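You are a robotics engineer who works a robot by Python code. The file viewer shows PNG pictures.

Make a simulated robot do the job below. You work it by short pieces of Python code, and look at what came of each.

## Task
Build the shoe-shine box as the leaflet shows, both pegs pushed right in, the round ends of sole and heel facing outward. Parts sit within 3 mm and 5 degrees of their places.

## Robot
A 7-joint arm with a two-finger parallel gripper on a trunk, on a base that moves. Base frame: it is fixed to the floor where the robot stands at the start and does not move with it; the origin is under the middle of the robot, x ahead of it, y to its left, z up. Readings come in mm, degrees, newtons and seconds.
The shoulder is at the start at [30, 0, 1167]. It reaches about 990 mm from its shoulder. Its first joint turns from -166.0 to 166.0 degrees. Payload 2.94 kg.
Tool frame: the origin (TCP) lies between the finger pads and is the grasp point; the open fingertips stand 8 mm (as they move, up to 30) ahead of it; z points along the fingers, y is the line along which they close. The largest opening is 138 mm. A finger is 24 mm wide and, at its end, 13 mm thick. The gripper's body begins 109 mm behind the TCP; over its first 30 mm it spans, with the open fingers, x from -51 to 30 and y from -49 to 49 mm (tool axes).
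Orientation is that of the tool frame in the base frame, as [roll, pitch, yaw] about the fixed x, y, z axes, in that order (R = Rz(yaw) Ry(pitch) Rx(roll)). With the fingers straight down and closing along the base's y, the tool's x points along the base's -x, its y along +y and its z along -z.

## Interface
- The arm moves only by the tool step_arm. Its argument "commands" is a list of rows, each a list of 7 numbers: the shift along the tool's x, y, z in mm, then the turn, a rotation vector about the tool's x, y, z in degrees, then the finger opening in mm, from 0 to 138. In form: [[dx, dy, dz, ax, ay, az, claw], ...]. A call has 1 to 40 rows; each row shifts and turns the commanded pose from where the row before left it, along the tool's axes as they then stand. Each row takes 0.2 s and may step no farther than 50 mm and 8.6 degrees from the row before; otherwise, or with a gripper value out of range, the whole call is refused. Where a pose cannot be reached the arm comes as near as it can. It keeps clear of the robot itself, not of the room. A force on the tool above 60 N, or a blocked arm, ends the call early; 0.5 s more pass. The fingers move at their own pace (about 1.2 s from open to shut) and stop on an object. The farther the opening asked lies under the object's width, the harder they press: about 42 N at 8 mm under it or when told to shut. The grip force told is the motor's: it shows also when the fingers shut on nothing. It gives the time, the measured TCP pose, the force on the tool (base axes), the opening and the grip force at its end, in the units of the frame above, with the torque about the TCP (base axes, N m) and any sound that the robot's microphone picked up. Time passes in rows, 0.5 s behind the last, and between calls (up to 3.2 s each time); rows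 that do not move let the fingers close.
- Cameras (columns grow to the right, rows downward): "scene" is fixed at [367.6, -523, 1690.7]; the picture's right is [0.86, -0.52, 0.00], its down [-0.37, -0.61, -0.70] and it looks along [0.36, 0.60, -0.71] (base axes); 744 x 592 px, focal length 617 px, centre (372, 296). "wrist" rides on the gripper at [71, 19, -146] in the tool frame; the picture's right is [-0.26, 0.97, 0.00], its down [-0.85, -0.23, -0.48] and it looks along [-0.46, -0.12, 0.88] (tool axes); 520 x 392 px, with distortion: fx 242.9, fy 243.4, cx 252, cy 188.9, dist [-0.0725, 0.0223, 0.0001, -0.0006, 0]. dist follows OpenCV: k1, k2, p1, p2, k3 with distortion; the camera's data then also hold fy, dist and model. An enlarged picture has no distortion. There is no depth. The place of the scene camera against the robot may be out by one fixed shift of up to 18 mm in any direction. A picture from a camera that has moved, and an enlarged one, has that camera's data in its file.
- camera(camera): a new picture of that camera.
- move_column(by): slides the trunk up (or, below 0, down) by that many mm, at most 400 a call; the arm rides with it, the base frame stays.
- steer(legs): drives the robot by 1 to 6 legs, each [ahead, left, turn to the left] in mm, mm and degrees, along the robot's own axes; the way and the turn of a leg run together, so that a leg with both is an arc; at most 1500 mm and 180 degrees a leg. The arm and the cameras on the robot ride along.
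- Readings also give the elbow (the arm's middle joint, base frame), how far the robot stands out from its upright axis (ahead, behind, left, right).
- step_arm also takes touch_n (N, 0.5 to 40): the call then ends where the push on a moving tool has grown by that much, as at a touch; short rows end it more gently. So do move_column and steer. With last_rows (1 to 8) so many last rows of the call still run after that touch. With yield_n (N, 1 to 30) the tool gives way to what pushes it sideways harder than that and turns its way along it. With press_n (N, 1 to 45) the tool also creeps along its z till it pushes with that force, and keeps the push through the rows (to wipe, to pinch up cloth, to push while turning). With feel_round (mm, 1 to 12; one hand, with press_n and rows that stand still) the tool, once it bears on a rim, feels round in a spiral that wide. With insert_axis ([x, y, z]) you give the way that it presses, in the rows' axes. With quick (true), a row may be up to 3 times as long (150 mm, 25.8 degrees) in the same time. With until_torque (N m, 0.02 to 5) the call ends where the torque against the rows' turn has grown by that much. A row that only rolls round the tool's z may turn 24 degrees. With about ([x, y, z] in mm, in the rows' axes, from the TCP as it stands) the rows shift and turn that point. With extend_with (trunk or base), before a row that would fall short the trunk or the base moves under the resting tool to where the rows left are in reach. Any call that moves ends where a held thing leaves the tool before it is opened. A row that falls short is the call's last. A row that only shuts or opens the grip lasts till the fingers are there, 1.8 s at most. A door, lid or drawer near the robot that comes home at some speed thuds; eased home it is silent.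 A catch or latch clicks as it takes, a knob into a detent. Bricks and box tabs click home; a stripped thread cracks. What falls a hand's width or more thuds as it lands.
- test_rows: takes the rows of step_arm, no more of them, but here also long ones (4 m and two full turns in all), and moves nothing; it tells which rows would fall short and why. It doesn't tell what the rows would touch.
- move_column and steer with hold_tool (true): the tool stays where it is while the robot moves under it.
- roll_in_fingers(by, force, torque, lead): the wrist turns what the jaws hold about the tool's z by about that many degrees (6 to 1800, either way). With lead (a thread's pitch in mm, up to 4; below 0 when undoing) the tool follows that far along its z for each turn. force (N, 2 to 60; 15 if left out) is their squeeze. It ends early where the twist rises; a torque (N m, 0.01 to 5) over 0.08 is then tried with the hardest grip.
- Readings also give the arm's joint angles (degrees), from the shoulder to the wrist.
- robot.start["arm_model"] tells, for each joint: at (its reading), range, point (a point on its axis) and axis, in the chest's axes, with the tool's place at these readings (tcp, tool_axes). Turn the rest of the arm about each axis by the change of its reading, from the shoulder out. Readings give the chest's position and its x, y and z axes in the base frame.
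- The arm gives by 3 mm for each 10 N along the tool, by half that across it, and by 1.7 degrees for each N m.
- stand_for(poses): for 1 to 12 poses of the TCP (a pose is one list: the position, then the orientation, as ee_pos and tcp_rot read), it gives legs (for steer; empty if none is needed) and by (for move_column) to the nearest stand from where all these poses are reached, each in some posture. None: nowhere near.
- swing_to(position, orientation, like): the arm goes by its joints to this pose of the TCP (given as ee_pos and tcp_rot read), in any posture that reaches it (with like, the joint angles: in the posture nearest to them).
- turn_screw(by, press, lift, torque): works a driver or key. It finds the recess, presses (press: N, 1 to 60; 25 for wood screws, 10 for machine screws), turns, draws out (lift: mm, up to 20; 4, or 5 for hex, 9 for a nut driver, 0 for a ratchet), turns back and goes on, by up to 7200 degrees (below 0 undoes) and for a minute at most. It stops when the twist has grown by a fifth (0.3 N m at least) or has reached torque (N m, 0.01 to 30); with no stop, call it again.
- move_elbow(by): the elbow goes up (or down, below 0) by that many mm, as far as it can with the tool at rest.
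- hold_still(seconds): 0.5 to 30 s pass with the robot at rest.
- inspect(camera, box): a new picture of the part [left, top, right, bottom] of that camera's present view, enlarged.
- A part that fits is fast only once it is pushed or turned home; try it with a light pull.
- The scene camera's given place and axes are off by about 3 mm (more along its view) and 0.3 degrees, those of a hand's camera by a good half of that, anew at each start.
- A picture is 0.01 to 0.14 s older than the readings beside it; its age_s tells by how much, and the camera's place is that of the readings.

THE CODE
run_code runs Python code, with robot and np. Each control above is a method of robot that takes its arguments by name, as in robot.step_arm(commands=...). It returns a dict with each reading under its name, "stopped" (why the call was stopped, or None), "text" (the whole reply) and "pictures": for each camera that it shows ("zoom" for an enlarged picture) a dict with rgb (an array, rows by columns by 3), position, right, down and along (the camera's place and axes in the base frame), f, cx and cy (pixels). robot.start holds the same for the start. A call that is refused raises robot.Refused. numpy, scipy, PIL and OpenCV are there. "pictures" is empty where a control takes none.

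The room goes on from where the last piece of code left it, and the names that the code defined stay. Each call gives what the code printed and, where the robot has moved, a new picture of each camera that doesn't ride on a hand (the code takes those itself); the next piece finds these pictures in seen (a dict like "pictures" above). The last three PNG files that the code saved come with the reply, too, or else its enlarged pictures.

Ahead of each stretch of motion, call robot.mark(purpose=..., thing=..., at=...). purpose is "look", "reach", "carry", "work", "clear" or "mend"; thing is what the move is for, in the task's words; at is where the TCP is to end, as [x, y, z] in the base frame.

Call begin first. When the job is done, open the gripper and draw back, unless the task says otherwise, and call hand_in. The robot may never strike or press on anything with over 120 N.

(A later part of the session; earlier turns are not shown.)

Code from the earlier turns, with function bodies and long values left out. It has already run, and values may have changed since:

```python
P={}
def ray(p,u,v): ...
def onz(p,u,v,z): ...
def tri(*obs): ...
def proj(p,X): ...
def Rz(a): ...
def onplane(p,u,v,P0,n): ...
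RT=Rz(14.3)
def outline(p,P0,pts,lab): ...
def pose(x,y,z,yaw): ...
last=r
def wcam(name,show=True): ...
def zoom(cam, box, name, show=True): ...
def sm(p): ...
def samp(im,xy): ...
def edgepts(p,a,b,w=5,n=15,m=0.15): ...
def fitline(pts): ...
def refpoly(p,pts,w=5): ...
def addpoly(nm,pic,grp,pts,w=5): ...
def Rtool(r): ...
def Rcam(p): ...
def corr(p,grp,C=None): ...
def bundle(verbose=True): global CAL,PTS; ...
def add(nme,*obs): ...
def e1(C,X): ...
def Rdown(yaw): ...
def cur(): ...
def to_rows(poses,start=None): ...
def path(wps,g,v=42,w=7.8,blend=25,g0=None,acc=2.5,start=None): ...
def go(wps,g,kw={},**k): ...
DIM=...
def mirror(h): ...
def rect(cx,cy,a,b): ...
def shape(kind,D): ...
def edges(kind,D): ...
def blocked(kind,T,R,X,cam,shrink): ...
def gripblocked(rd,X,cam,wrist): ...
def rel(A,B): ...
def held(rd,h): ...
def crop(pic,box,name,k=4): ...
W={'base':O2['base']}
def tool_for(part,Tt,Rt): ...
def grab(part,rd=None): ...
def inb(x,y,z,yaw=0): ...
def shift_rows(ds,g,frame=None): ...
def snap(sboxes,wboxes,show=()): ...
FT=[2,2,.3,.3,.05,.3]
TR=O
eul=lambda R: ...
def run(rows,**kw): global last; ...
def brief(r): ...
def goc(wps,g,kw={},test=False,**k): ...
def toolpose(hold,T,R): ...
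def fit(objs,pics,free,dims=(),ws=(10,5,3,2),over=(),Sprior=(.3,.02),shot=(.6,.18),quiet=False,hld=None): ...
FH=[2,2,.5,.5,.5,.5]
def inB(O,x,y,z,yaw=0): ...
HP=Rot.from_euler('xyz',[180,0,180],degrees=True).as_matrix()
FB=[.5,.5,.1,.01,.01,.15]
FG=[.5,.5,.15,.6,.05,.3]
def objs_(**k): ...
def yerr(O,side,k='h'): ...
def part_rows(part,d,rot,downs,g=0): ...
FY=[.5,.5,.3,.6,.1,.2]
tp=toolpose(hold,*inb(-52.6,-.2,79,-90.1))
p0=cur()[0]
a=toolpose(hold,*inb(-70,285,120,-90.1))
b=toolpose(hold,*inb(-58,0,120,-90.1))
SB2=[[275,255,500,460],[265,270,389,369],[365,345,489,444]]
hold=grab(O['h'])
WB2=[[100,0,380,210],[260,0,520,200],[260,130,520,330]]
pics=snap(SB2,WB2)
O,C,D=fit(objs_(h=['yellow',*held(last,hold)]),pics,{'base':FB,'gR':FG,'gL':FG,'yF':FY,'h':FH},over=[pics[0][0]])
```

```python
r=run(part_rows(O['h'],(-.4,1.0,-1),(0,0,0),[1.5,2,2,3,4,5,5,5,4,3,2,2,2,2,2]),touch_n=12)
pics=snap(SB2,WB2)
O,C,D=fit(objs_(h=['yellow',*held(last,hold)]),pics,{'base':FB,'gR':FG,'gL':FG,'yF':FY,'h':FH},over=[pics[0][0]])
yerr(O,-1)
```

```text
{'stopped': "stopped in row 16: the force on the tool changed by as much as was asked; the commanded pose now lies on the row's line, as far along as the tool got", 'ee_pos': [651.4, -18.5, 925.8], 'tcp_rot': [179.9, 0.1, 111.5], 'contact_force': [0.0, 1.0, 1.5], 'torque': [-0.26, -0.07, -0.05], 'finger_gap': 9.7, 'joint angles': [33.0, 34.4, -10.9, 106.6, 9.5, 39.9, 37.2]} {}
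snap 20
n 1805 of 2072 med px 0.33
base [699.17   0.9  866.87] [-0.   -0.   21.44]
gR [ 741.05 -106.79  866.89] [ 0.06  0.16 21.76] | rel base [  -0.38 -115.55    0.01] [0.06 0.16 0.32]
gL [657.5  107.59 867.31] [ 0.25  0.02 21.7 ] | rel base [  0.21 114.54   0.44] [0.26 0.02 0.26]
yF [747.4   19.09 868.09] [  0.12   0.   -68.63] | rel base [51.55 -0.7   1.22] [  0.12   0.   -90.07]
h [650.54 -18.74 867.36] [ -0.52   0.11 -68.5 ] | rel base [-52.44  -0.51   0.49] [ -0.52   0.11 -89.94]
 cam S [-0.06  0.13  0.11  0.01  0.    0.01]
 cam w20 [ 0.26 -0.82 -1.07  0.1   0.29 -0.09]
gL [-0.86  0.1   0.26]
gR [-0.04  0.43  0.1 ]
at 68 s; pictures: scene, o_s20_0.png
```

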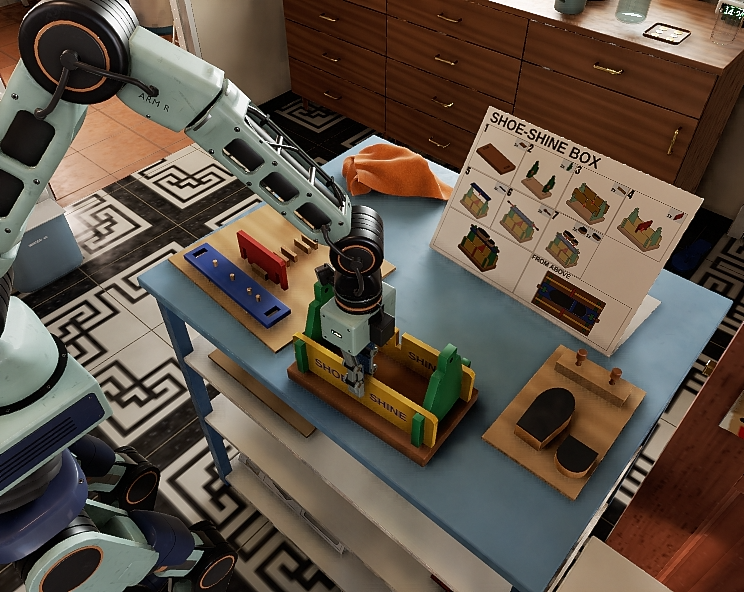

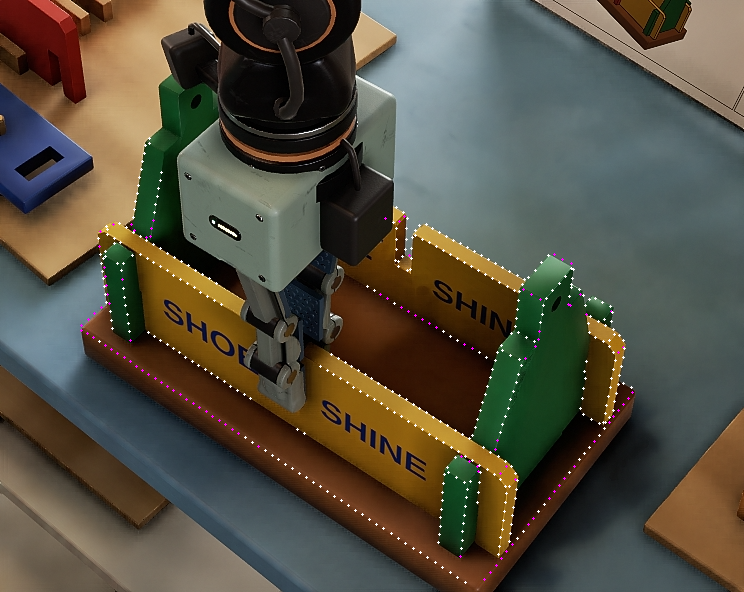

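```python
for k in('gR','gL','yF'): W[k]=O[k]
W['yN']=O['h']
robot.mark(purpose='clear',thing='second yellow side',at=[651.4,-18.5,1085])
r=run([[0,0,0,0,0,0,34]])
p0=cur()[0];rd_=TR['red'][1]
robot.mark(purpose='reach',thing='red divider',at=[646,355.6,907])
goc([(np.r_[p0[:2],1095],None),(np.r_[rd_[:2],1055],Rdown(104.07)),(np.r_[rd_[:2],930],Rdown(104.07))],34,test=True,blend=30)
pics=snap([[200,200,340,312]]+SB2,[[60,20,380,260]],['w0'])
O,C,D=fit({k:TR[k] for k in('blue','red')},[pics[0],pics[-1]],{'blue':FT,'red':FT},ws=(7,3,2))
O_,C_,D_=fit(W,pics[1:4],{'base':FB,'gR':FG,'gL':FG,'yF':FY,'yN':FY},ws=(5,3,2))
```

```text
{'stopped': None, 'ee_pos': [649.9, -17.7, 925.6], 'tcp_rot': [179.9, 0.1, 111.5], 'contact_force': [-0.3, 0.0, 0.0], 'torque': [0.01, -0.02, -0.01], 'finger_gap': 33.0, 'joint angles': [33.0, 34.3, -10.9, 106.8, 9.5, 39.7, 37.2]} {'mean force': [0.37, 0.05, 0.04]}
19 every row is in reach
{'stopped': None, 'ee_pos': [648.8, 355.7, 928.7], 'tcp_rot': [-179.9, 0.2, 104.0], 'contact_force': [0.7, 0.2, 0.1], 'torque': [0.01, 0.0, -0.04], 'finger_gap': 33.0, 'joint angles': [-5.9, 33.1, -1.5, 107.7, 1.2, 39.3, 97.8]} {}
snap 21
n 691 of 793 med px 0.46
blue [580.56 338.87 872.99] [ 0.3  -0.02 14.13]
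red [646.06 355.8  850.11] [  0.15  -0.02 -75.87]
 cam S [ 0.04  0.2  -0.    0.01 -0.   -0.  ]
 cam w21 [-0.17 -0.84 -0.64  0.01  0.09  0.09]
n 1601 of 1771 med px 0.26
base [699.24   0.75 866.89] [-0.    0.   21.51]
gR [ 741.3  -106.68  866.9 ] [ 0.08  0.15 21.76] | rel base [  -0.26 -115.36    0.01] [0.08 0.15 0.25]
gL [657.42 107.46 867.27] [ 0.28  0.   21.85] | rel base [  0.22 114.62   0.38] [0.28 0.   0.34]
yF [747.61  19.03 868.02] [  0.31  -0.02 -68.61] | rel base [51.7  -0.72  1.13] [  0.31  -0.02 -90.12]
yN [650.67 -18.72 867.47] [ -0.4    0.17 -68.5 ] | rel base [-52.33  -0.3    0.58] [ -0.4    0.17 -90.01]
 cam S [-0.05  0.    0.19  0.01  0.   -0.  ]
at 73 s; pictures: scene, w21_0.png
```

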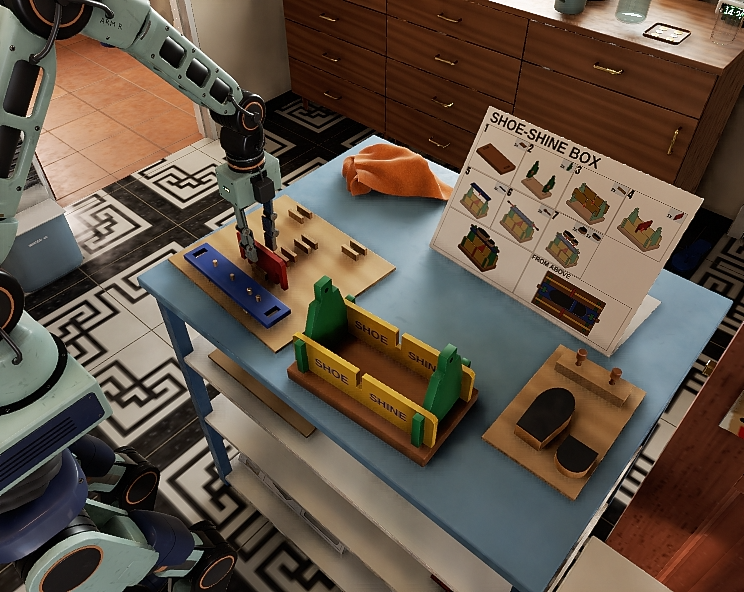

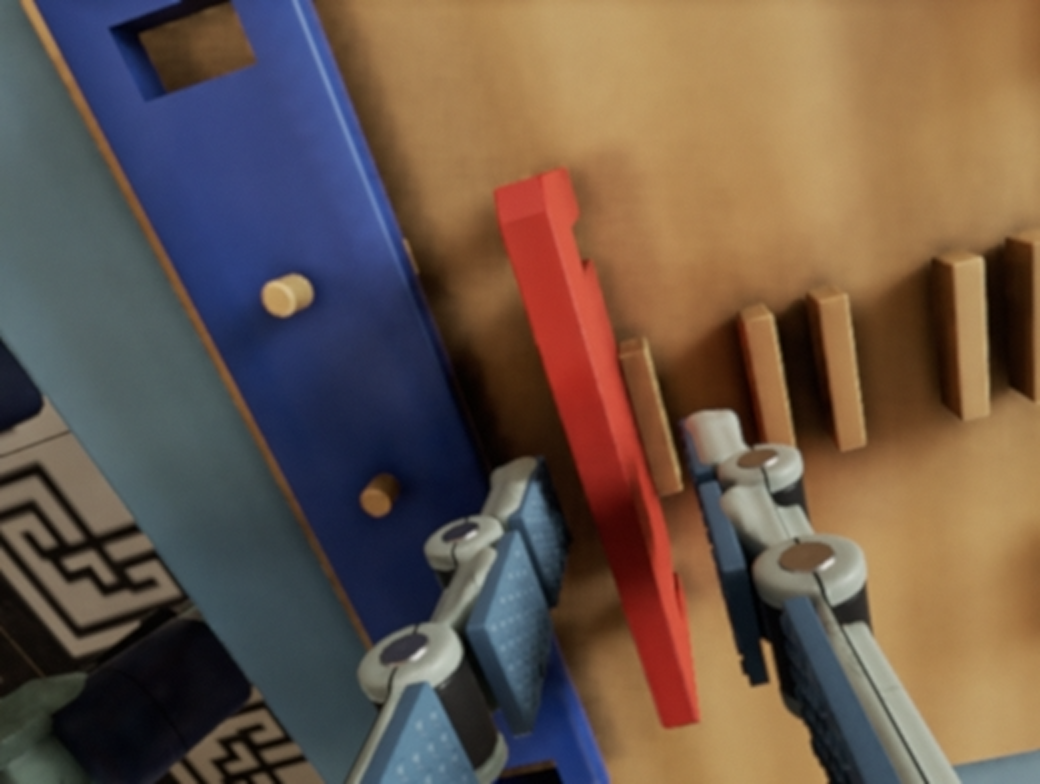

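```python
for k in('gR','gL','yF','yN'): W[k]=O_[k]
goc([(np.r_[646.8,355.8,906.5],None)],26,v=20)
run([[0,0,0,0,0,0,0]])
hold=grab(TR['red']);print(hold[0],eul(hold[1]))
assert 8<last['finger_gap']<12
hold=(np.array([hold[0][0],0.2,hold[0][2]]),HP)
tp=toolpose(hold,*inb(-.5,-.3,79,0));print(tp[0],eul(tp[1]))
robot.mark(purpose='carry',thing='red divider',at=[float(tp[0][0]),float(tp[0][1]),925])
p0=cur()[0]
a=toolpose(hold,*inb(50,215,195,-55));b=toolpose(hold,*inb(0,10,195,0))
goc([(p0+[0,0,60],None),a,b,toolpose(hold,*inb(-.5,-.3,120,0)),tp],0,test=True,v=36,blend=22)
SB3=[[275,255,500,460],[320,290,444,389]];WB3=[[120,20,380,216],[170,170,370,320],[0,0,260,200],[260,0,520,200]]
pics=snap(SB3,WB3)
O,C,D=fit(objs_(h=['red',*held(last,hold)]),pics,{'base':FB,'gR':FG,'gL':FG,'yF':FY,'yN':FY,'h':FH},over=[pics[1][0],pics[2][0]])
def rerr(O):
    Rb=O['base'][2]
    for k,s in(('yN',-1),('yF',1)): print(k,Rb.T@(O['h'][1]+O['h'][2]@np.array([s*52,0,0])-O[k][1]-O[k][2]@np.array([0,0,50]))+[0,0,50])
rerr(O)
```

```text
{'stopped': None, 'ee_pos': [644.6, 355.3, 907.9], 'tcp_rot': [-179.9, 0.2, 104.0], 'contact_force': [-0.3, 0.3, 0.3], 'torque': [-0.06, 0.01, 0.03], 'finger_gap': 25.2, 'joint angles': [-6.1, 35.3, -1.5, 108.5, 1.4, 36.4, 97.7]} {}
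{'stopped': None, 'ee_pos': [644.7, 355.4, 907.8], 'tcp_rot': [-179.9, 0.2, 104.0], 'contact_force': [-0.3, 0.1, 0.4], 'torque': [0.0, -0.03, 0.0], 'finger_gap': 10.1, 'joint angles': [-6.1, 35.3, -1.5, 108.6, 1.4, 36.3, 97.7]} {'mean force': [0.33, -0.05, 0.48]}
[-0.17  1.43 57.96] [-179.74   -0.19  179.95]
[ 699.15   -0.01 1003.86] [-180.     0.  -158.6]
21 every row is in reach
{'stopped': None, 'ee_pos': [698.5, 1.2, 1001.8], 'tcp_rot': [-179.7, 0.0, -158.9], 'contact_force': [1.3, -0.4, -0.3], 'torque': [0.0, 0.0, 0.02], 'finger_gap': 10.1, 'joint angles': [40.1, 31.2, 3.4, 95.7, -2.4, 53.1, -38.7]} {}
snap 22
n 2797 of 3266 med px 0.46
base [699.01   0.46 866.96] [-0.    0.   21.43]
gR [ 741.62 -106.35  866.73] [ 0.07  0.1  21.69] | rel base [   0.65 -115.     -0.23] [0.07 0.1  0.26]
gL [657.43 107.51 867.16] [ 0.52 -0.07 21.74] | rel base [  0.41 114.84   0.2 ] [ 0.52 -0.07  0.31]
yF [747.72  18.8  868.11] [  0.28  -0.   -68.55] | rel base [52.04 -0.72  1.15] [  0.28  -0.   -89.98]
yN [650.39 -18.75 867.37] [ -0.92   0.23 -68.49] | rel base [-52.28  -0.13   0.41] [ -0.92   0.23 -89.92]
h [698.55   0.77 945.22] [ 0.9  -0.14 21.01] | rel base [-0.31  0.46 78.26] [ 0.9  -0.14 -0.42]
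 cam S [ 0.11  0.12  0.18  0.01  0.   -0.  ]
 cam w22 [ 0.19 -0.29 -0.34 -0.11 -0.05 -0.01]
yN [-0.84  1.16 77.73]
yF [-0.12  0.79 77.23]
at 79 s; pictures: scene, o_s22_1.png, o_w22_0.png
```

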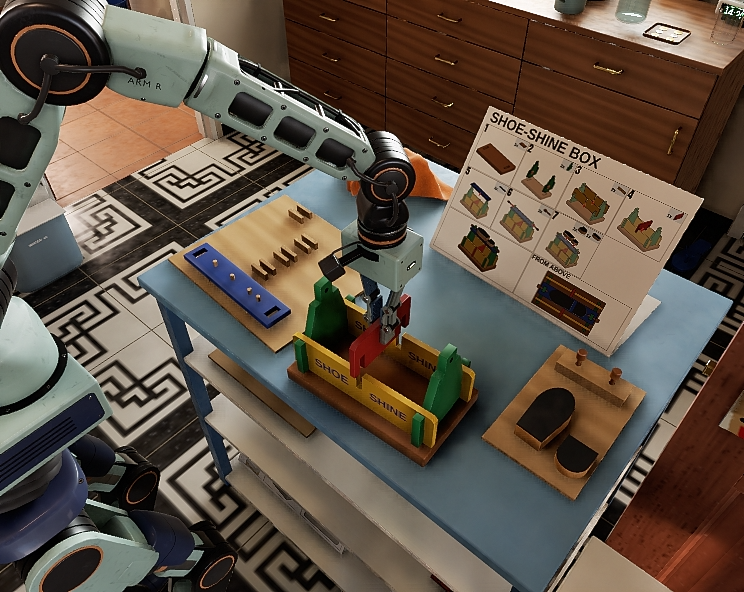

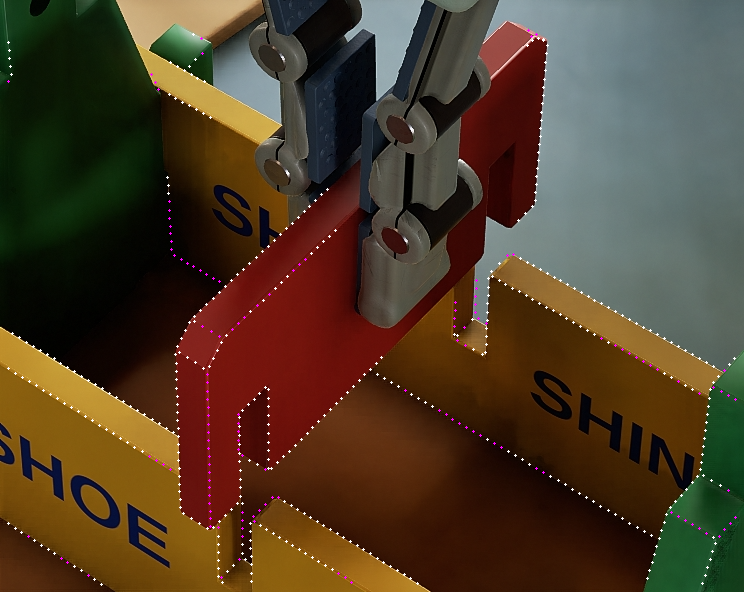

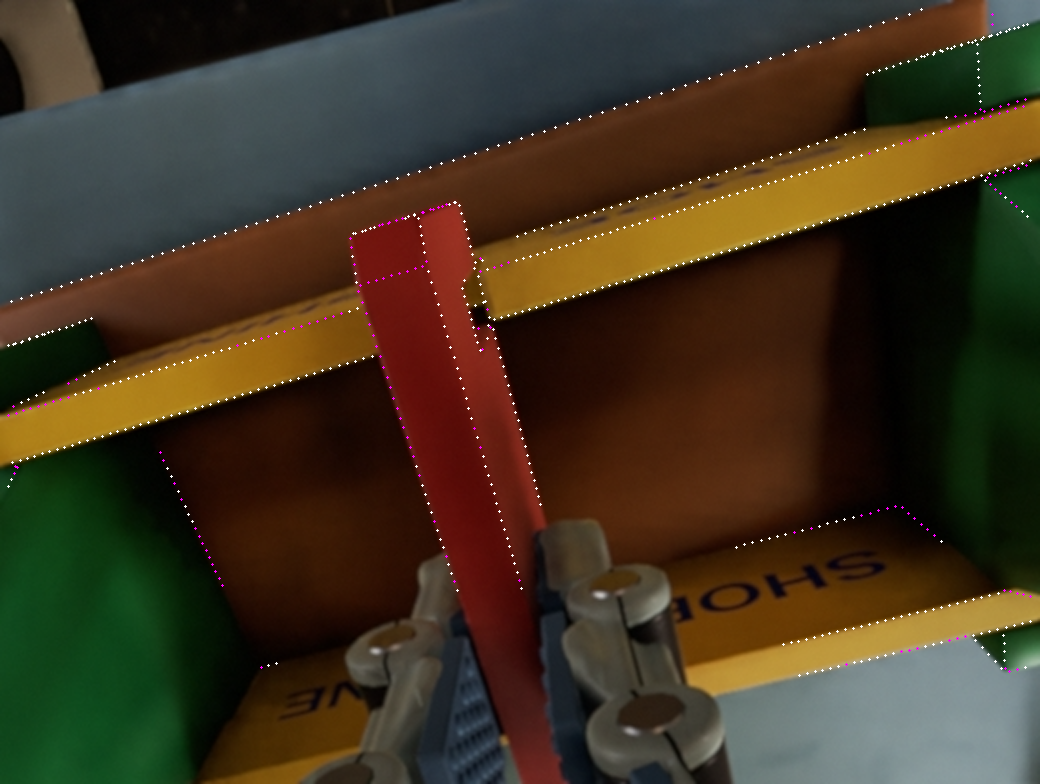

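```python
hold=grab(O['h']);print(hold[0],eul(hold[1]))
r=run(part_rows(O['h'],(.3,-.6,-3),(0,0,0),[3,3,3,4,5,5,5,4,3]),touch_n=4)
pics=snap(SB3,WB3)
O,C,D=fit(objs_(h=['red',*held(last,hold)]),pics,{'base':FB,'gR':FG,'gL':FG,'yF':FY,'yN':FY,'h':FH},over=[pics[1][0],pics[2][0]])
rerr(O)
```

```text
[ 0.11 -0.12 56.59] [-178.8     0.14 -179.91]
{'stopped': None, 'ee_pos': [699.8, -1.0, 964.9], 'tcp_rot': [-179.9, -0.1, -158.5], 'contact_force': [0.3, -0.4, -0.7], 'torque': [-0.01, 0.04, -0.02], 'finger_gap': 10.1, 'joint angles': [40.2, 34.7, 3.3, 96.8, -2.6, 48.5, -39.2]} {}
snap 23
n 2513 of 3048 med px 0.44
base [698.93   0.6  866.93] [-0.    0.   21.42]
gR [ 741.42 -106.51  866.87] [ 0.11  0.07 21.72] | rel base [   0.44 -115.23   -0.07] [0.11 0.07 0.3 ]
gL [657.21 108.04 867.09] [ 0.95 -0.07 21.93] | rel base [  0.4  115.25   0.16] [ 0.95 -0.07  0.51]
yF [747.59  19.08 868.08] [  0.25  -0.05 -68.54] | rel base [52.04 -0.56  1.14] [  0.25  -0.05 -89.96]
yN [650.85 -19.18 867.96] [ -0.2    0.12 -68.56] | rel base [-51.98  -0.86   1.02] [ -0.2    0.12 -89.98]
h [699.31  -1.8  908.76] [ 0.99 -0.05 21.62] | rel base [-0.53 -2.38 41.82] [ 0.99 -0.05  0.2 ]
 cam S [ 0.2   0.12  0.27  0.02  0.01 -0.01]
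 cam w23 [ 0.05 -0.76 -1.81  0.15 -0.02 -0.04]
yN [-0.72 -1.6  40.76]
yF [-0.35 -1.68 40.72]
at 81 s; pictures: scene, o_s23_1.png, o_w23_0.png
```

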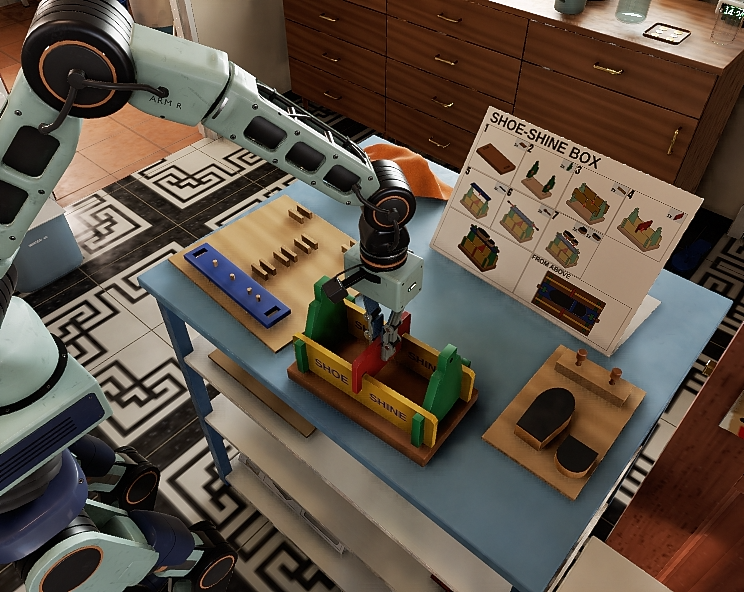

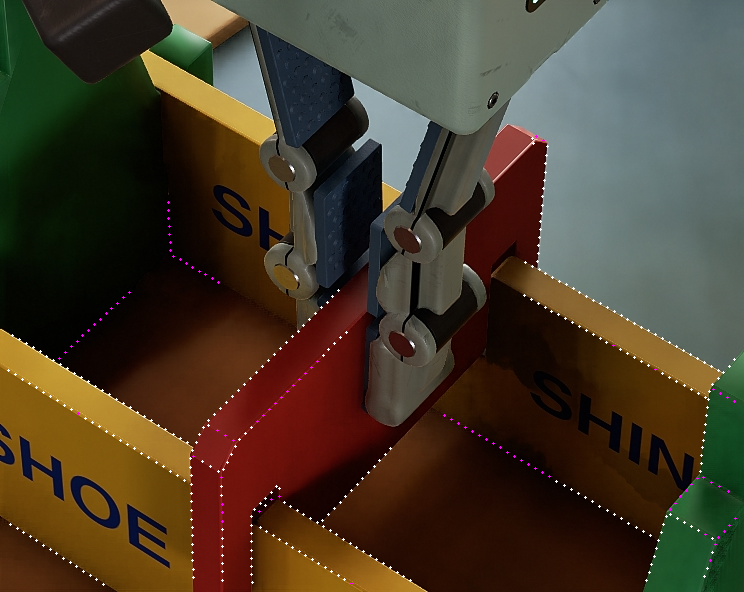

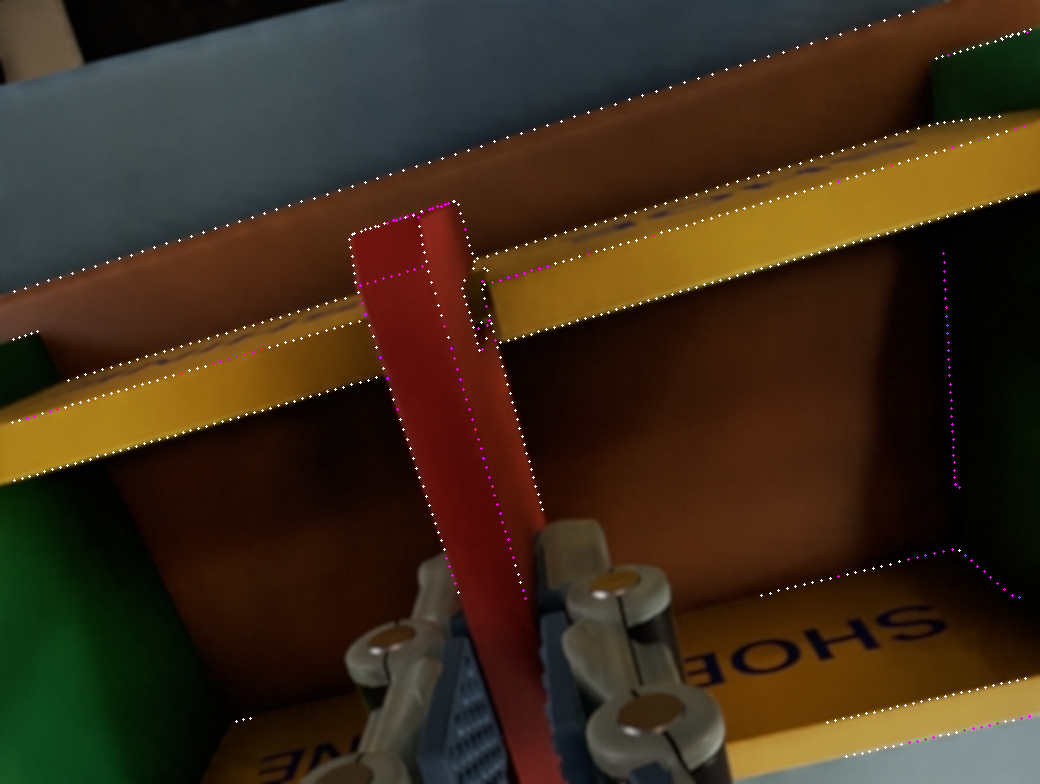

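```python
r=run(part_rows(O['h'],(.3,1.5,-1.5),(0,0,0),[1.5,1.5]),touch_n=4)
pics=snap(SB3,WB3)
O,C,D=fit(objs_(h=['red',*held(last,hold)]),pics,{'base':FB,'gR':FG,'gL':FG,'yF':FY,'yN':FY,'h':FH},quiet=True)
rerr(O)
e=O['base'][2].T@(O['h'][1]+O['h'][2]@[0,0,25]-(O['yN'][1]+O['yF'][1])/2);print(e)
if abs(e[0])<1.3 and abs(e[1])<1.3:
    r=run(part_rows(O['h'],(-.6*e[0],-.6*e[1],-1),(0,0,0),[1.5,2,2,3,4,5,5,5,4,3,2,2,2,2,2]),touch_n=12)
    pics=snap(SB3,WB3)
    O,C,D=fit(objs_(h=['red',*held(last,hold)]),pics,{'base':FB,'gR':FG,'gL':FG,'yF':FY,'yN':FY,'h':FH},over=[pics[0][0]])
    rerr(O)
```

```text
{'stopped': None, 'ee_pos': [700.3, 0.3, 959.2], 'tcp_rot': [-179.9, -0.1, -158.5], 'contact_force': [-0.7, 0.8, -0.6], 'torque': [0.02, 0.01, 0.03], 'finger_gap': 10.1, 'joint angles': [39.9, 35.2, 3.2, 97.0, -2.7, 47.9, -39.0]} {}
snap 24
yN [ 2.04  1.26 33.03]
yF [ 1.04  1.43 33.35]
[ 1.58  0.65 58.18]
at 82 s; pictures: scene, 212_zoom.png, 213_zoom.png, 214_zoom.png
```

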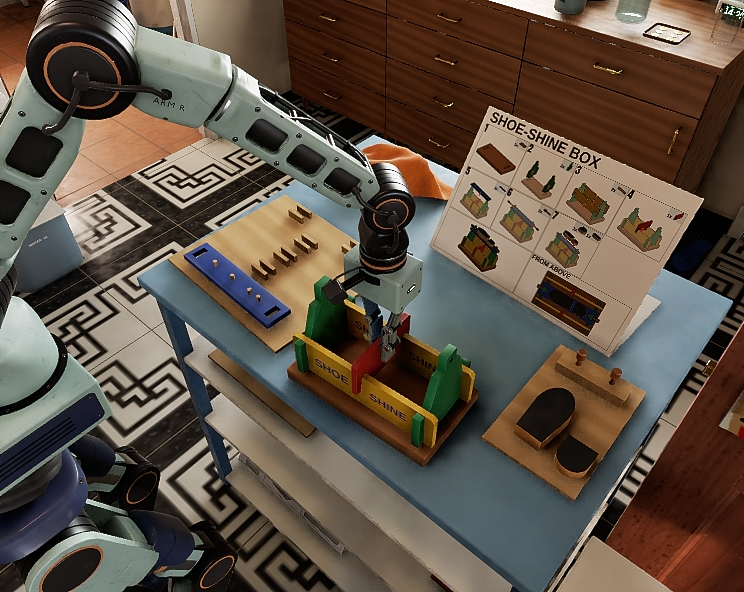

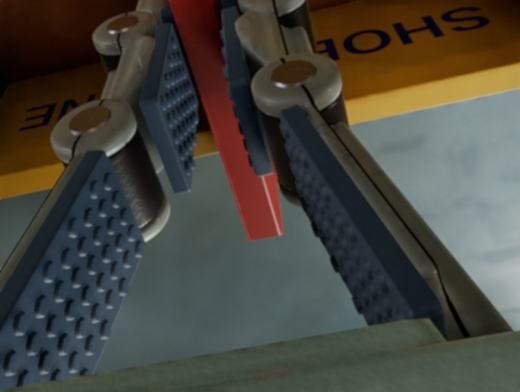

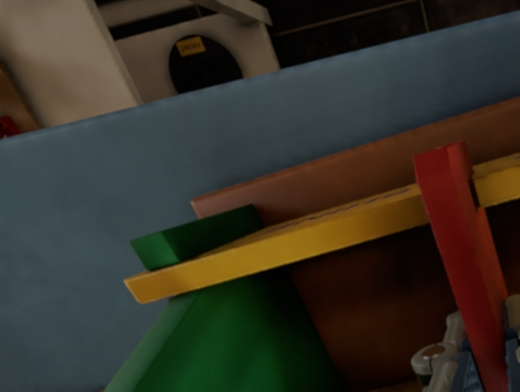

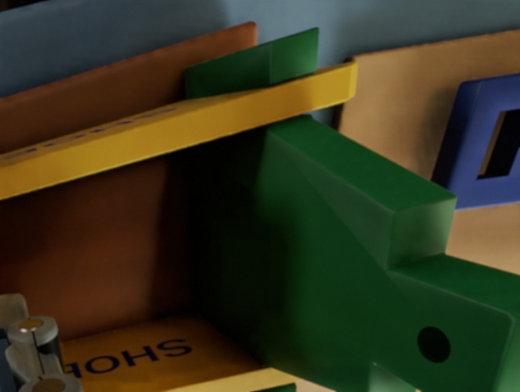

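```python
r=run(shift_rows([(-.2,0,-1)]+[(0,0,-z) for z in [1.5,2,2,3,4,5,5,5,3,2,2,2,2,2,2]],0),touch_n=12)
pics=snap(SB3,WB3)
FH=[2,2,.2,.5,.3,.5]
O,C,D=fit(objs_(h=['red',*held(last,hold)]),pics,{'base':FB,'gR':FG,'gL':FG,'yF':FY,'yN':FY,'h':FH},over=[pics[0][0]])
rerr(O)
```

```text
{'stopped': "stopped in row 16: the force on the tool changed by as much as was asked; the commanded pose now lies on the row's line, as far along as the tool got", 'ee_pos': [699.9, 0.1, 924.3], 'tcp_rot': [-179.7, 0.0, -158.4], 'contact_force': [0.5, -0.2, 0.2], 'torque': [-0.04, 0.06, 0.05], 'finger_gap': 10.1, 'joint angles': [39.6, 38.4, 2.9, 98.2, -3.0, 43.1, -38.7]} {}
snap 25
n 2275 of 2636 med px 0.45
base [698.68   1.15 866.96] [-0.    0.   21.55]
gR [ 741.39 -105.91  866.6 ] [ 0.07  0.08 21.51] | rel base [   0.41 -115.27   -0.36] [ 0.08  0.08 -0.03]
gL [657.92 105.47 867.1 ] [-0.66 -0.08 21.8 ] | rel base [  0.4  112.     0.14] [-0.66 -0.08  0.26]
yF [747.71  19.24 867.94] [  0.11  -0.07 -68.48] | rel base [52.25 -1.18  0.99] [  0.11  -0.07 -90.02]
yN [650.85 -18.62 867.98] [ -0.16   0.23 -68.47] | rel base [-51.75  -0.83   1.03] [ -0.16   0.23 -90.01]
h [699.08   0.58 868.01] [ 0.73  0.05 21.6 ] | rel base [ 0.17 -0.68  1.05] [0.73 0.05 0.05]
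 cam S [0.   0.37 0.31 0.02 0.01 0.  ]
 cam w25 [ 0.14 -0.87 -0.16  0.16  0.07  0.21]
yN [-0.23  0.3   0.07]
yF [0.01 0.49 0.02]
at 86 s; pictures: scene, o_s25_0.png
```

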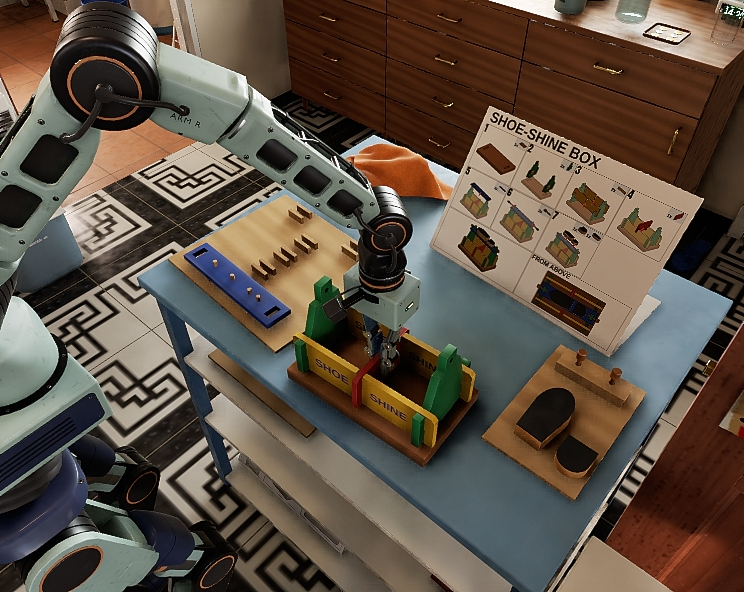

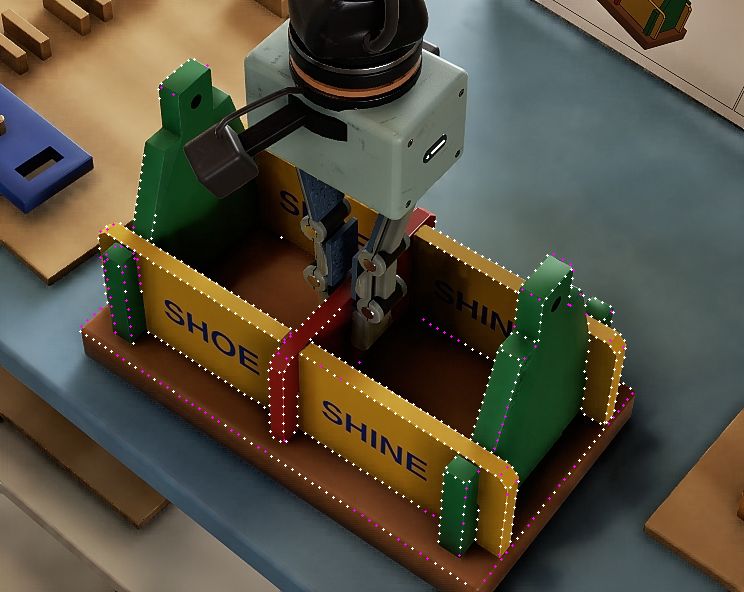

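```python
for k in('yF','yN'): W[k]=O[k]
W['red']=O['h']
robot.mark(purpose='clear',thing='red divider',at=[699.9,0.1,1090])
r=run([[0,0,0,0,0,0,36]])
p0=cur()[0];bl=TR['blue'][1]
robot.mark(purpose='reach',thing='blue top bar',at=[580.3,339,886])
goc([(np.r_[p0[:2],1095],None),(np.r_[bl[:2],1070],Rdown(104.1)),(np.r_[bl[:2],912],Rdown(104.1))],68,test=True,blend=30)
pics=snap([[175,215,325,335]]+SB2,[[100,0,380,210]],['w0','s0'])
O,C,D=fit({k:TR[k] for k in('blue',)},[pics[0],pics[-1]],{'blue':FT},ws=(7,3,2))
O_,C_,D_=fit(W,pics[1:4],{'base':FB,'gR':FG,'gL':FG,'yF':FY,'yN':FY,'red':FY},ws=(5,3,2))
print('rack',RT.T@onz(corr(P['s_b'],'S'),521,281,849.5))
```

```text
{'stopped': None, 'ee_pos': [699.6, 0.7, 923.9], 'tcp_rot': [180.0, -0.2, -158.4], 'contact_force': [0.4, 1.6, -0.4], 'torque': [-0.01, 0.01, 0.01], 'finger_gap': 36.4, 'joint angles': [39.8, 38.6, 3.0, 97.9, -2.9, 43.7, -38.9]} {'mean force': [0.18, 0.3, 0.52]}
23 every row is in reach
{'stopped': None, 'ee_pos': [581.0, 339.0, 909.9], 'tcp_rot': [180.0, -0.2, 104.0], 'contact_force': [0.1, 1.1, 1.1], 'torque': [-0.01, 0.01, 0.04], 'finger_gap': 68.0, 'joint angles': [-2.8, 27.9, 3.7, 122.1, -3.0, 30.0, 102.6]} {}
snap 26
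n 339 of 358 med px 0.27
blue [580.26 338.73 873.66] [ 0.08 -0.02 14.04]
 cam S [ 0.08  0.04  0.06  0.01 -0.01 -0.  ]
 cam w26 [-0.31 -0.14 -2.45  0.22  0.01 -0.09]
n 1764 of 1972 med px 0.25
base [699.19   1.05 866.89] [-0.    0.   21.54]
gR [ 741.18 -106.59  866.89] [ 0.06  0.13 21.73] | rel base [  -0.45 -115.53   -0.01] [0.06 0.13 0.19]
gL [657.43 107.61 867.26] [ 0.23 -0.01 21.82] | rel base [  0.28 114.45   0.37] [ 0.23 -0.01  0.28]
yF [747.94  19.03 867.9 ] [  0.29  -0.02 -68.6 ] | rel base [51.95 -1.17  1.  ] [  0.29  -0.02 -90.14]
yN [651.19 -18.95 867.95] [  0.24   0.19 -68.52] | rel base [-51.99  -0.98   1.06] [  0.24   0.19 -90.06]
red [699.14   0.23 867.97] [ 0.25  0.02 21.63] | rel base [-0.34 -0.74  1.07] [0.25 0.02 0.09]
 cam S [-0.04  0.12  0.23  0.02  0.    0.  ]
rack [701.18 163.76 849.5 ]
at 92 s; pictures: scene, s26_0.png, w26_0.png
```

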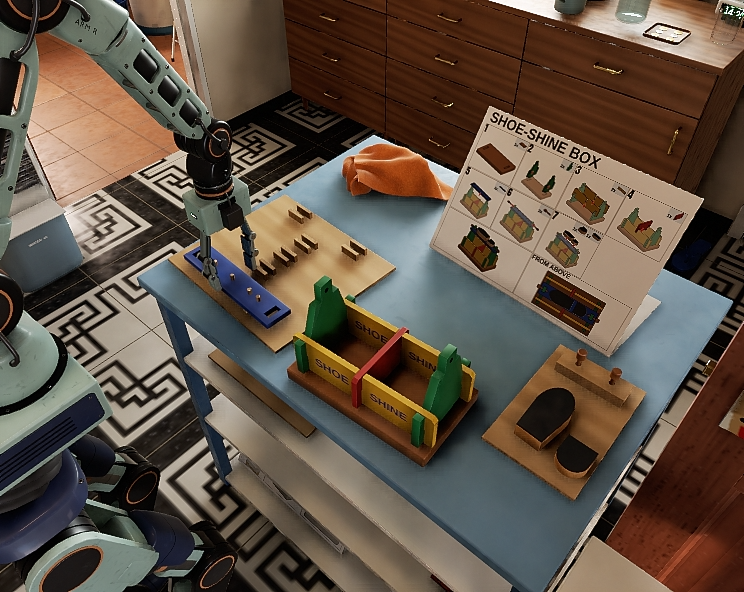

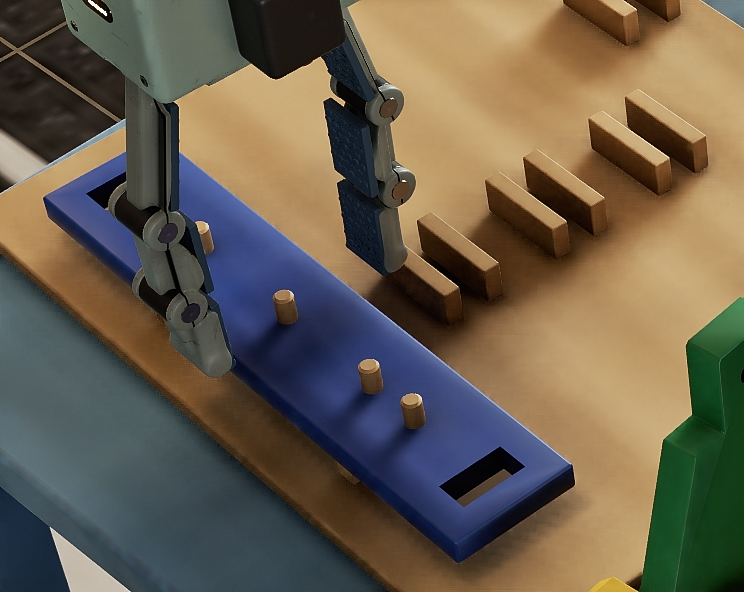

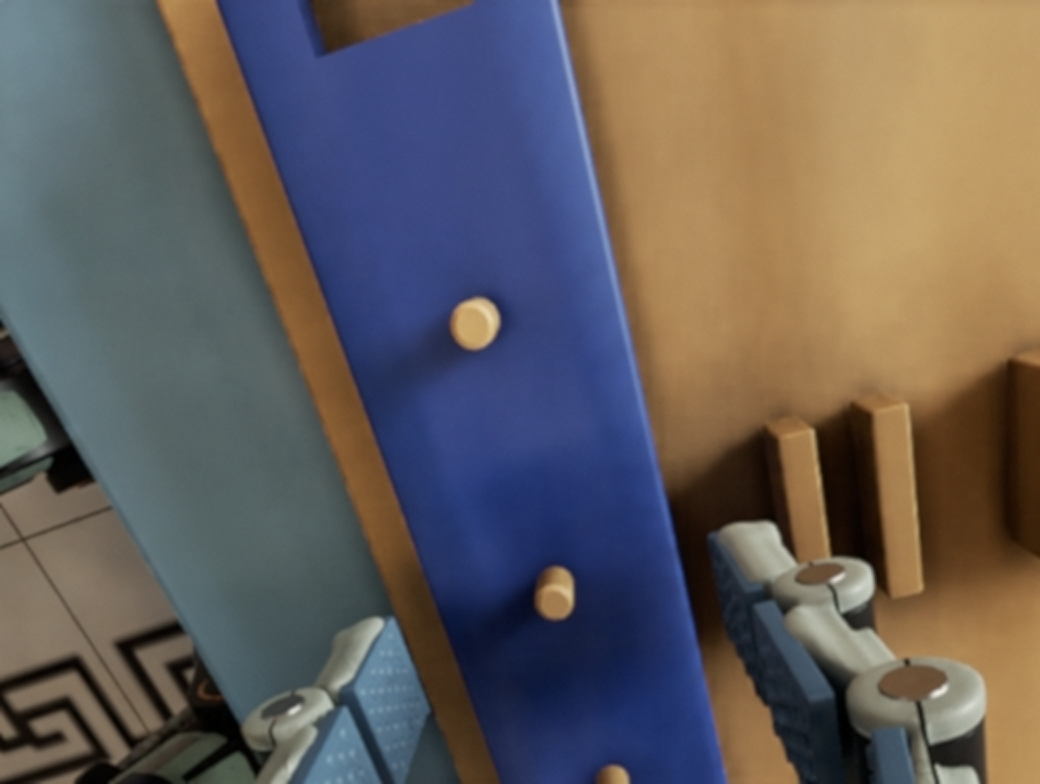

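```python
for k in('gR','gL','yF','yN','red'): W[k]=O_[k]
goc([(np.r_[580.6,338.9,886],None)],68,v=20)
run([[0,0,0,0,0,0,40]])
hold=grab(O['blue']);print(hold[0],eul(hold[1]))
assert 50<last['finger_gap']<58
tL=W['gL'][1]+W['gL'][2]@[0,0,157];tR=W['gR'][1]+W['gR'][2]@[0,0,157];print(tL,tR,np.linalg.norm(tL-tR))
yawb=np.degrees(np.arctan2(*(tL-tR)[[1,0]]))-90;print(yawb)
hold=(np.array([hold[0][0],0.2,hold[0][2]]),Rdown(90).T)
Tb=(tL+tR)/2+[0,0,11.4+9]
tp=toolpose(hold,Tb,Rz(yawb));print(tp[0],eul(tp[1]))
robot.mark(purpose='carry',thing='blue top bar',at=[float(tp[0][0]),float(tp[0][1]),1016])
p0=cur()[0]
goc([(p0+[0,0,70],None),(p0+[12,-25,210],None),(tp[0]+[0,0,35],tp[1]),tp],40,test=True,v=36,blend=20)
SB4=[[275,240,500,420],[275,245,399,344],[385,305,509,404]];WB4=[[100,0,380,210],[170,170,370,320],[0,0,260,200],[260,0,520,200]]
pics=snap(SB4,WB4)
FHb=[2,2,.4,.5,.5,.5]
O,C,D=fit(objs_(h=['blue',*held(last,hold)]),pics,{'base':FB,'gR':FG,'gL':FG,'yF':FY,'yN':FY,'red':FY,'h':FHb},over=[pics[1][0],pics[2][0],pics[3][0]])
def berr(O):
    Rb=O['base'][2]
    for k,s in(('gL',1),('gR',-1)): print(k,Rb.T@(O['h'][1]+O['h'][2]@np.array([0,s*114.8,-11.4])-O[k][1]-O[k][2]@np.array([0,0,157.2])))
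berr(O)
```

```text
{'stopped': None, 'ee_pos': [580.1, 338.4, 888.5], 'tcp_rot': [-179.9, -0.2, 104.0], 'contact_force': [0.2, 0.2, -0.7], 'torque': [0.02, 0.0, 0.01], 'finger_gap': 68.0, 'joint angles': [-3.3, 31.1, 3.2, 122.2, -3.1, 26.8, 102.7]} {}
{'stopped': None, 'ee_pos': [580.1, 338.4, 888.8], 'tcp_rot': [180.0, -0.2, 104.0], 'contact_force': [0.1, 0.2, 0.1], 'torque': [-0.06, 0.02, 0.01], 'finger_gap': 55.2, 'joint angles': [-3.3, 31.0, 3.2, 122.2, -3.1, 26.9, 102.7]} {'mean force': [-0.28, 0.09, 0.11]}
[ 0.23  0.24 15.14] [179.88   0.02  89.96]
[ 657.63  107.01 1024.26] [ 741.57 -106.61 1023.89] 229.52589686059005
21.451643214031506
[ 699.49   -0.08 1059.61] [180.     0.   111.45]
19 every row is in reach
{'stopped': None, 'ee_pos': [698.5, -1.2, 1057.0], 'tcp_rot': [179.9, 0.1, 111.5], 'contact_force': [0.0, -0.5, -1.0], 'torque': [-0.04, -0.01, 0.02], 'finger_gap': 55.2, 'joint angles': [31.0, 27.1, -8.9, 92.5, 4.6, 60.5, 45.3]} {}
snap 27
n 2233 of 2607 med px 0.27
base [700.12  -0.19 866.87] [ 0.   -0.   21.47]
gR [ 741.23 -106.66  866.88] [ 0.01  0.12 21.73] | rel base [  -0.7  -114.13    0.  ] [0.01 0.12 0.26]
gL [657.77 107.89 867.19] [ 0.24 -0.03 21.9 ] | rel base [  0.15 116.09   0.32] [ 0.24 -0.03  0.43]
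yF [747.6   18.65 868.6 ] [  0.26   0.01 -68.59] | rel base [51.08  0.16  1.73] [  0.26   0.01 -90.06]
yN [651.41 -19.01 868.  ] [  0.25   0.2  -68.52] | rel base [-52.22   0.31   1.13] [  0.25   0.2  -89.98]
red [699.13   0.23 867.61] [ 0.1   0.01 21.72] | rel base [-0.77  0.75  0.74] [0.1  0.01 0.25]
h [ 697.52    0.34 1043.21] [-0.34 -0.55 21.41] | rel base [ -2.22   1.45 176.34] [-0.34 -0.55 -0.06]
 cam S [ 0.2   0.26  0.04  0.02  0.01 -0.  ]
 cam w27 [-1.8   0.47 -2.49  0.15 -0.29 -0.1 ]
gL [-2.07  0.76  6.73]
gR [-1.86  0.75  8.43]
at 98 s; pictures: scene, o_s27_1.png, o_s27_2.png, o_w27_0.png
```

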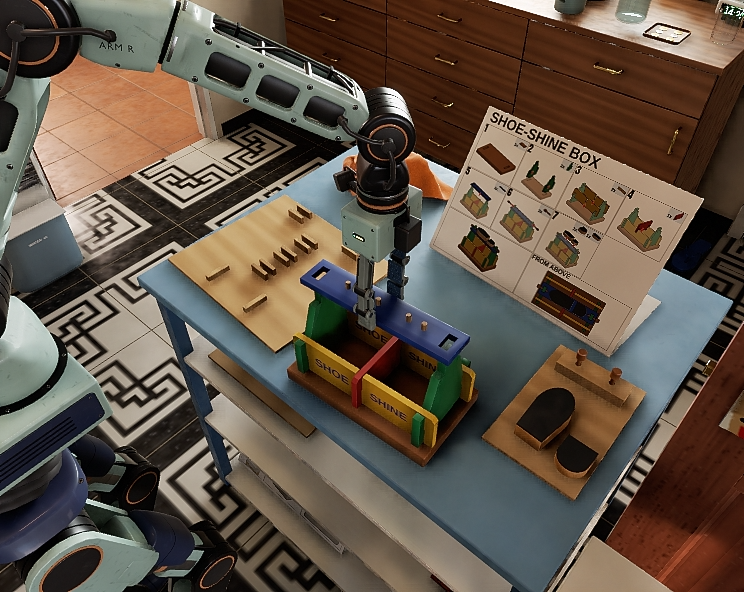

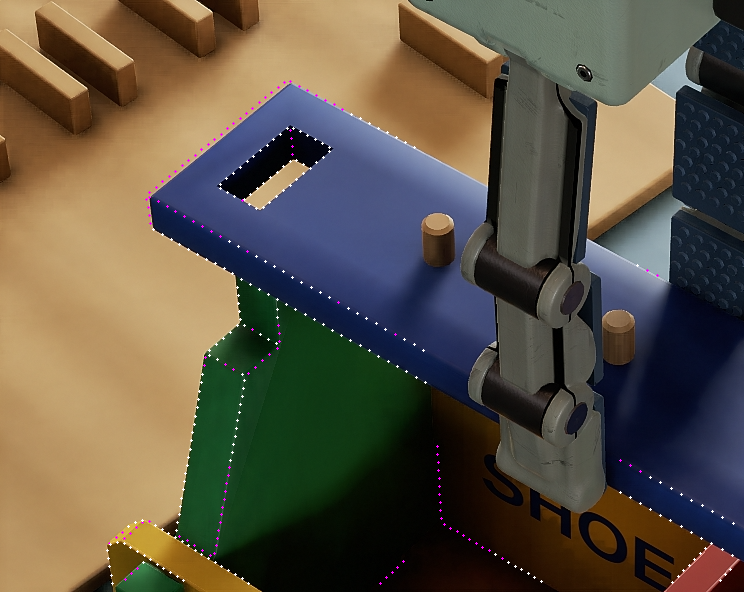

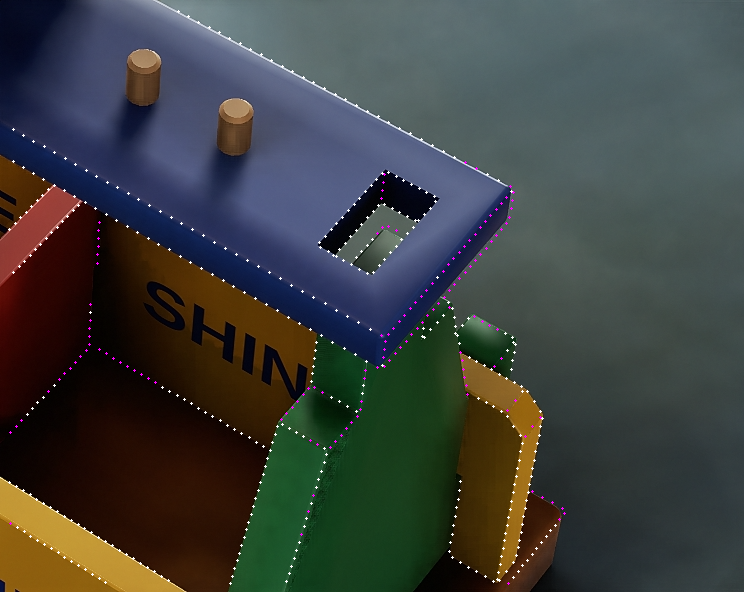

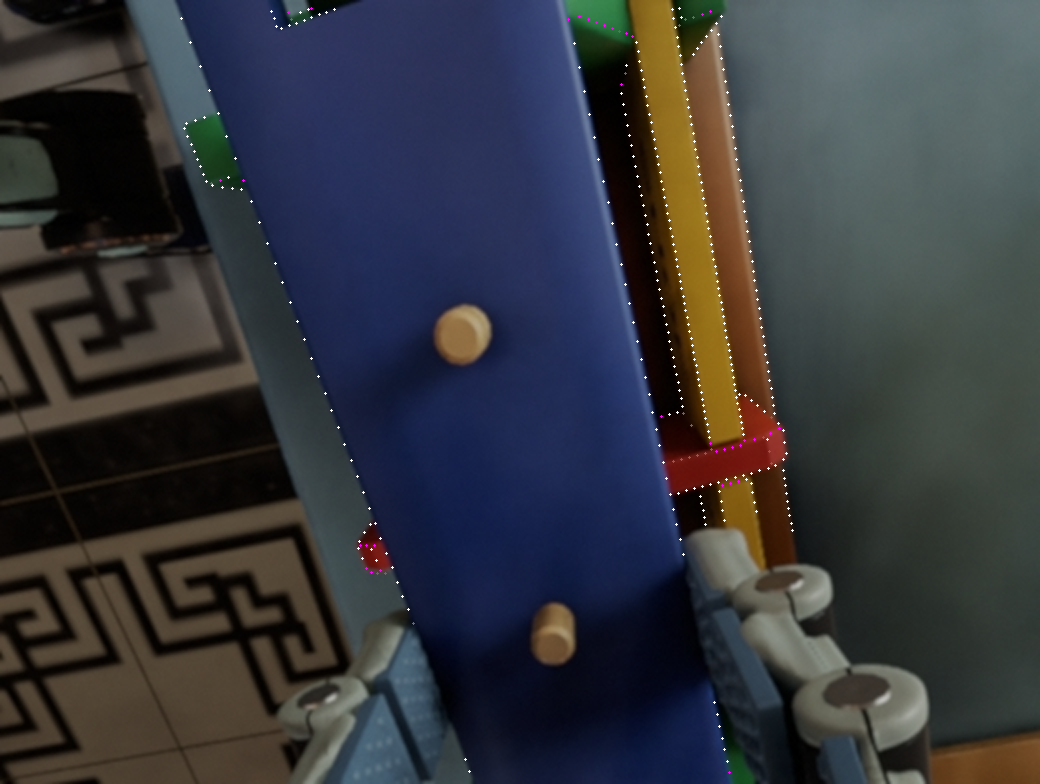

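```python
DIM['uW']=27.6
zoom('wrist',[130,0,250,90],'w27_x');pics.append(('w27_x','w27',last))
O,C,D=fit(objs_(h=['blue',*held(last,hold)]),pics,{'base':FB,'gR':FG,'gL':FG,'yF':FY,'yN':FY,'red':FY,'h':[2,2,.3,.4,.3,.5]},dims=['uL','uT'],over=['w27_x',pics[1][0]])
berr(O);h=grab(O['h']);print(h[0],eul(h[1]))
```

```text
n 2292 of 2605 med px 0.27
base [700.11  -0.18 866.88] [ 0.   -0.   21.48]
gR [ 741.23 -106.68  866.83] [-0.05  0.1  21.75] | rel base [  -0.73 -114.16   -0.05] [-0.05  0.1   0.27]
gL [657.52 107.76 867.24] [ 0.26 -0.02 21.71] | rel base [ -0.11 116.04   0.36] [ 0.26 -0.02  0.23]
yF [747.49  18.75 868.35] [  0.03   0.04 -68.61] | rel base [51.03  0.27  1.47] [  0.03   0.04 -90.09]
yN [651.21 -19.01 867.98] [  0.25   0.21 -68.5 ] | rel base [-52.4    0.38   1.1 ] [  0.25   0.21 -89.97]
red [699.23   0.25 867.76] [ 0.13 -0.03 21.57] | rel base [-0.65  0.73  0.89] [ 0.13 -0.03  0.09]
h [ 697.83    0.57 1042.49] [-0.33  0.04 21.43] | rel base [ -1.85   1.53 175.61] [-0.33  0.04 -0.04]
 cam S [0.06 0.26 0.03 0.01 0.01 0.  ]
 cam w27 [-0.59  0.46 -1.5   0.14 -0.06 -0.07]
{'uL': 133.62, 'uT': 11.19}
gL [-1.6   0.95  5.99]
gR [-1.5   0.7   7.71]
[ 1.91 -0.   14.51] [179.77  -0.14  90.07]
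at 98 s; pictures: w27_x.png, o_w27_x.png, o_s27_1.png
```

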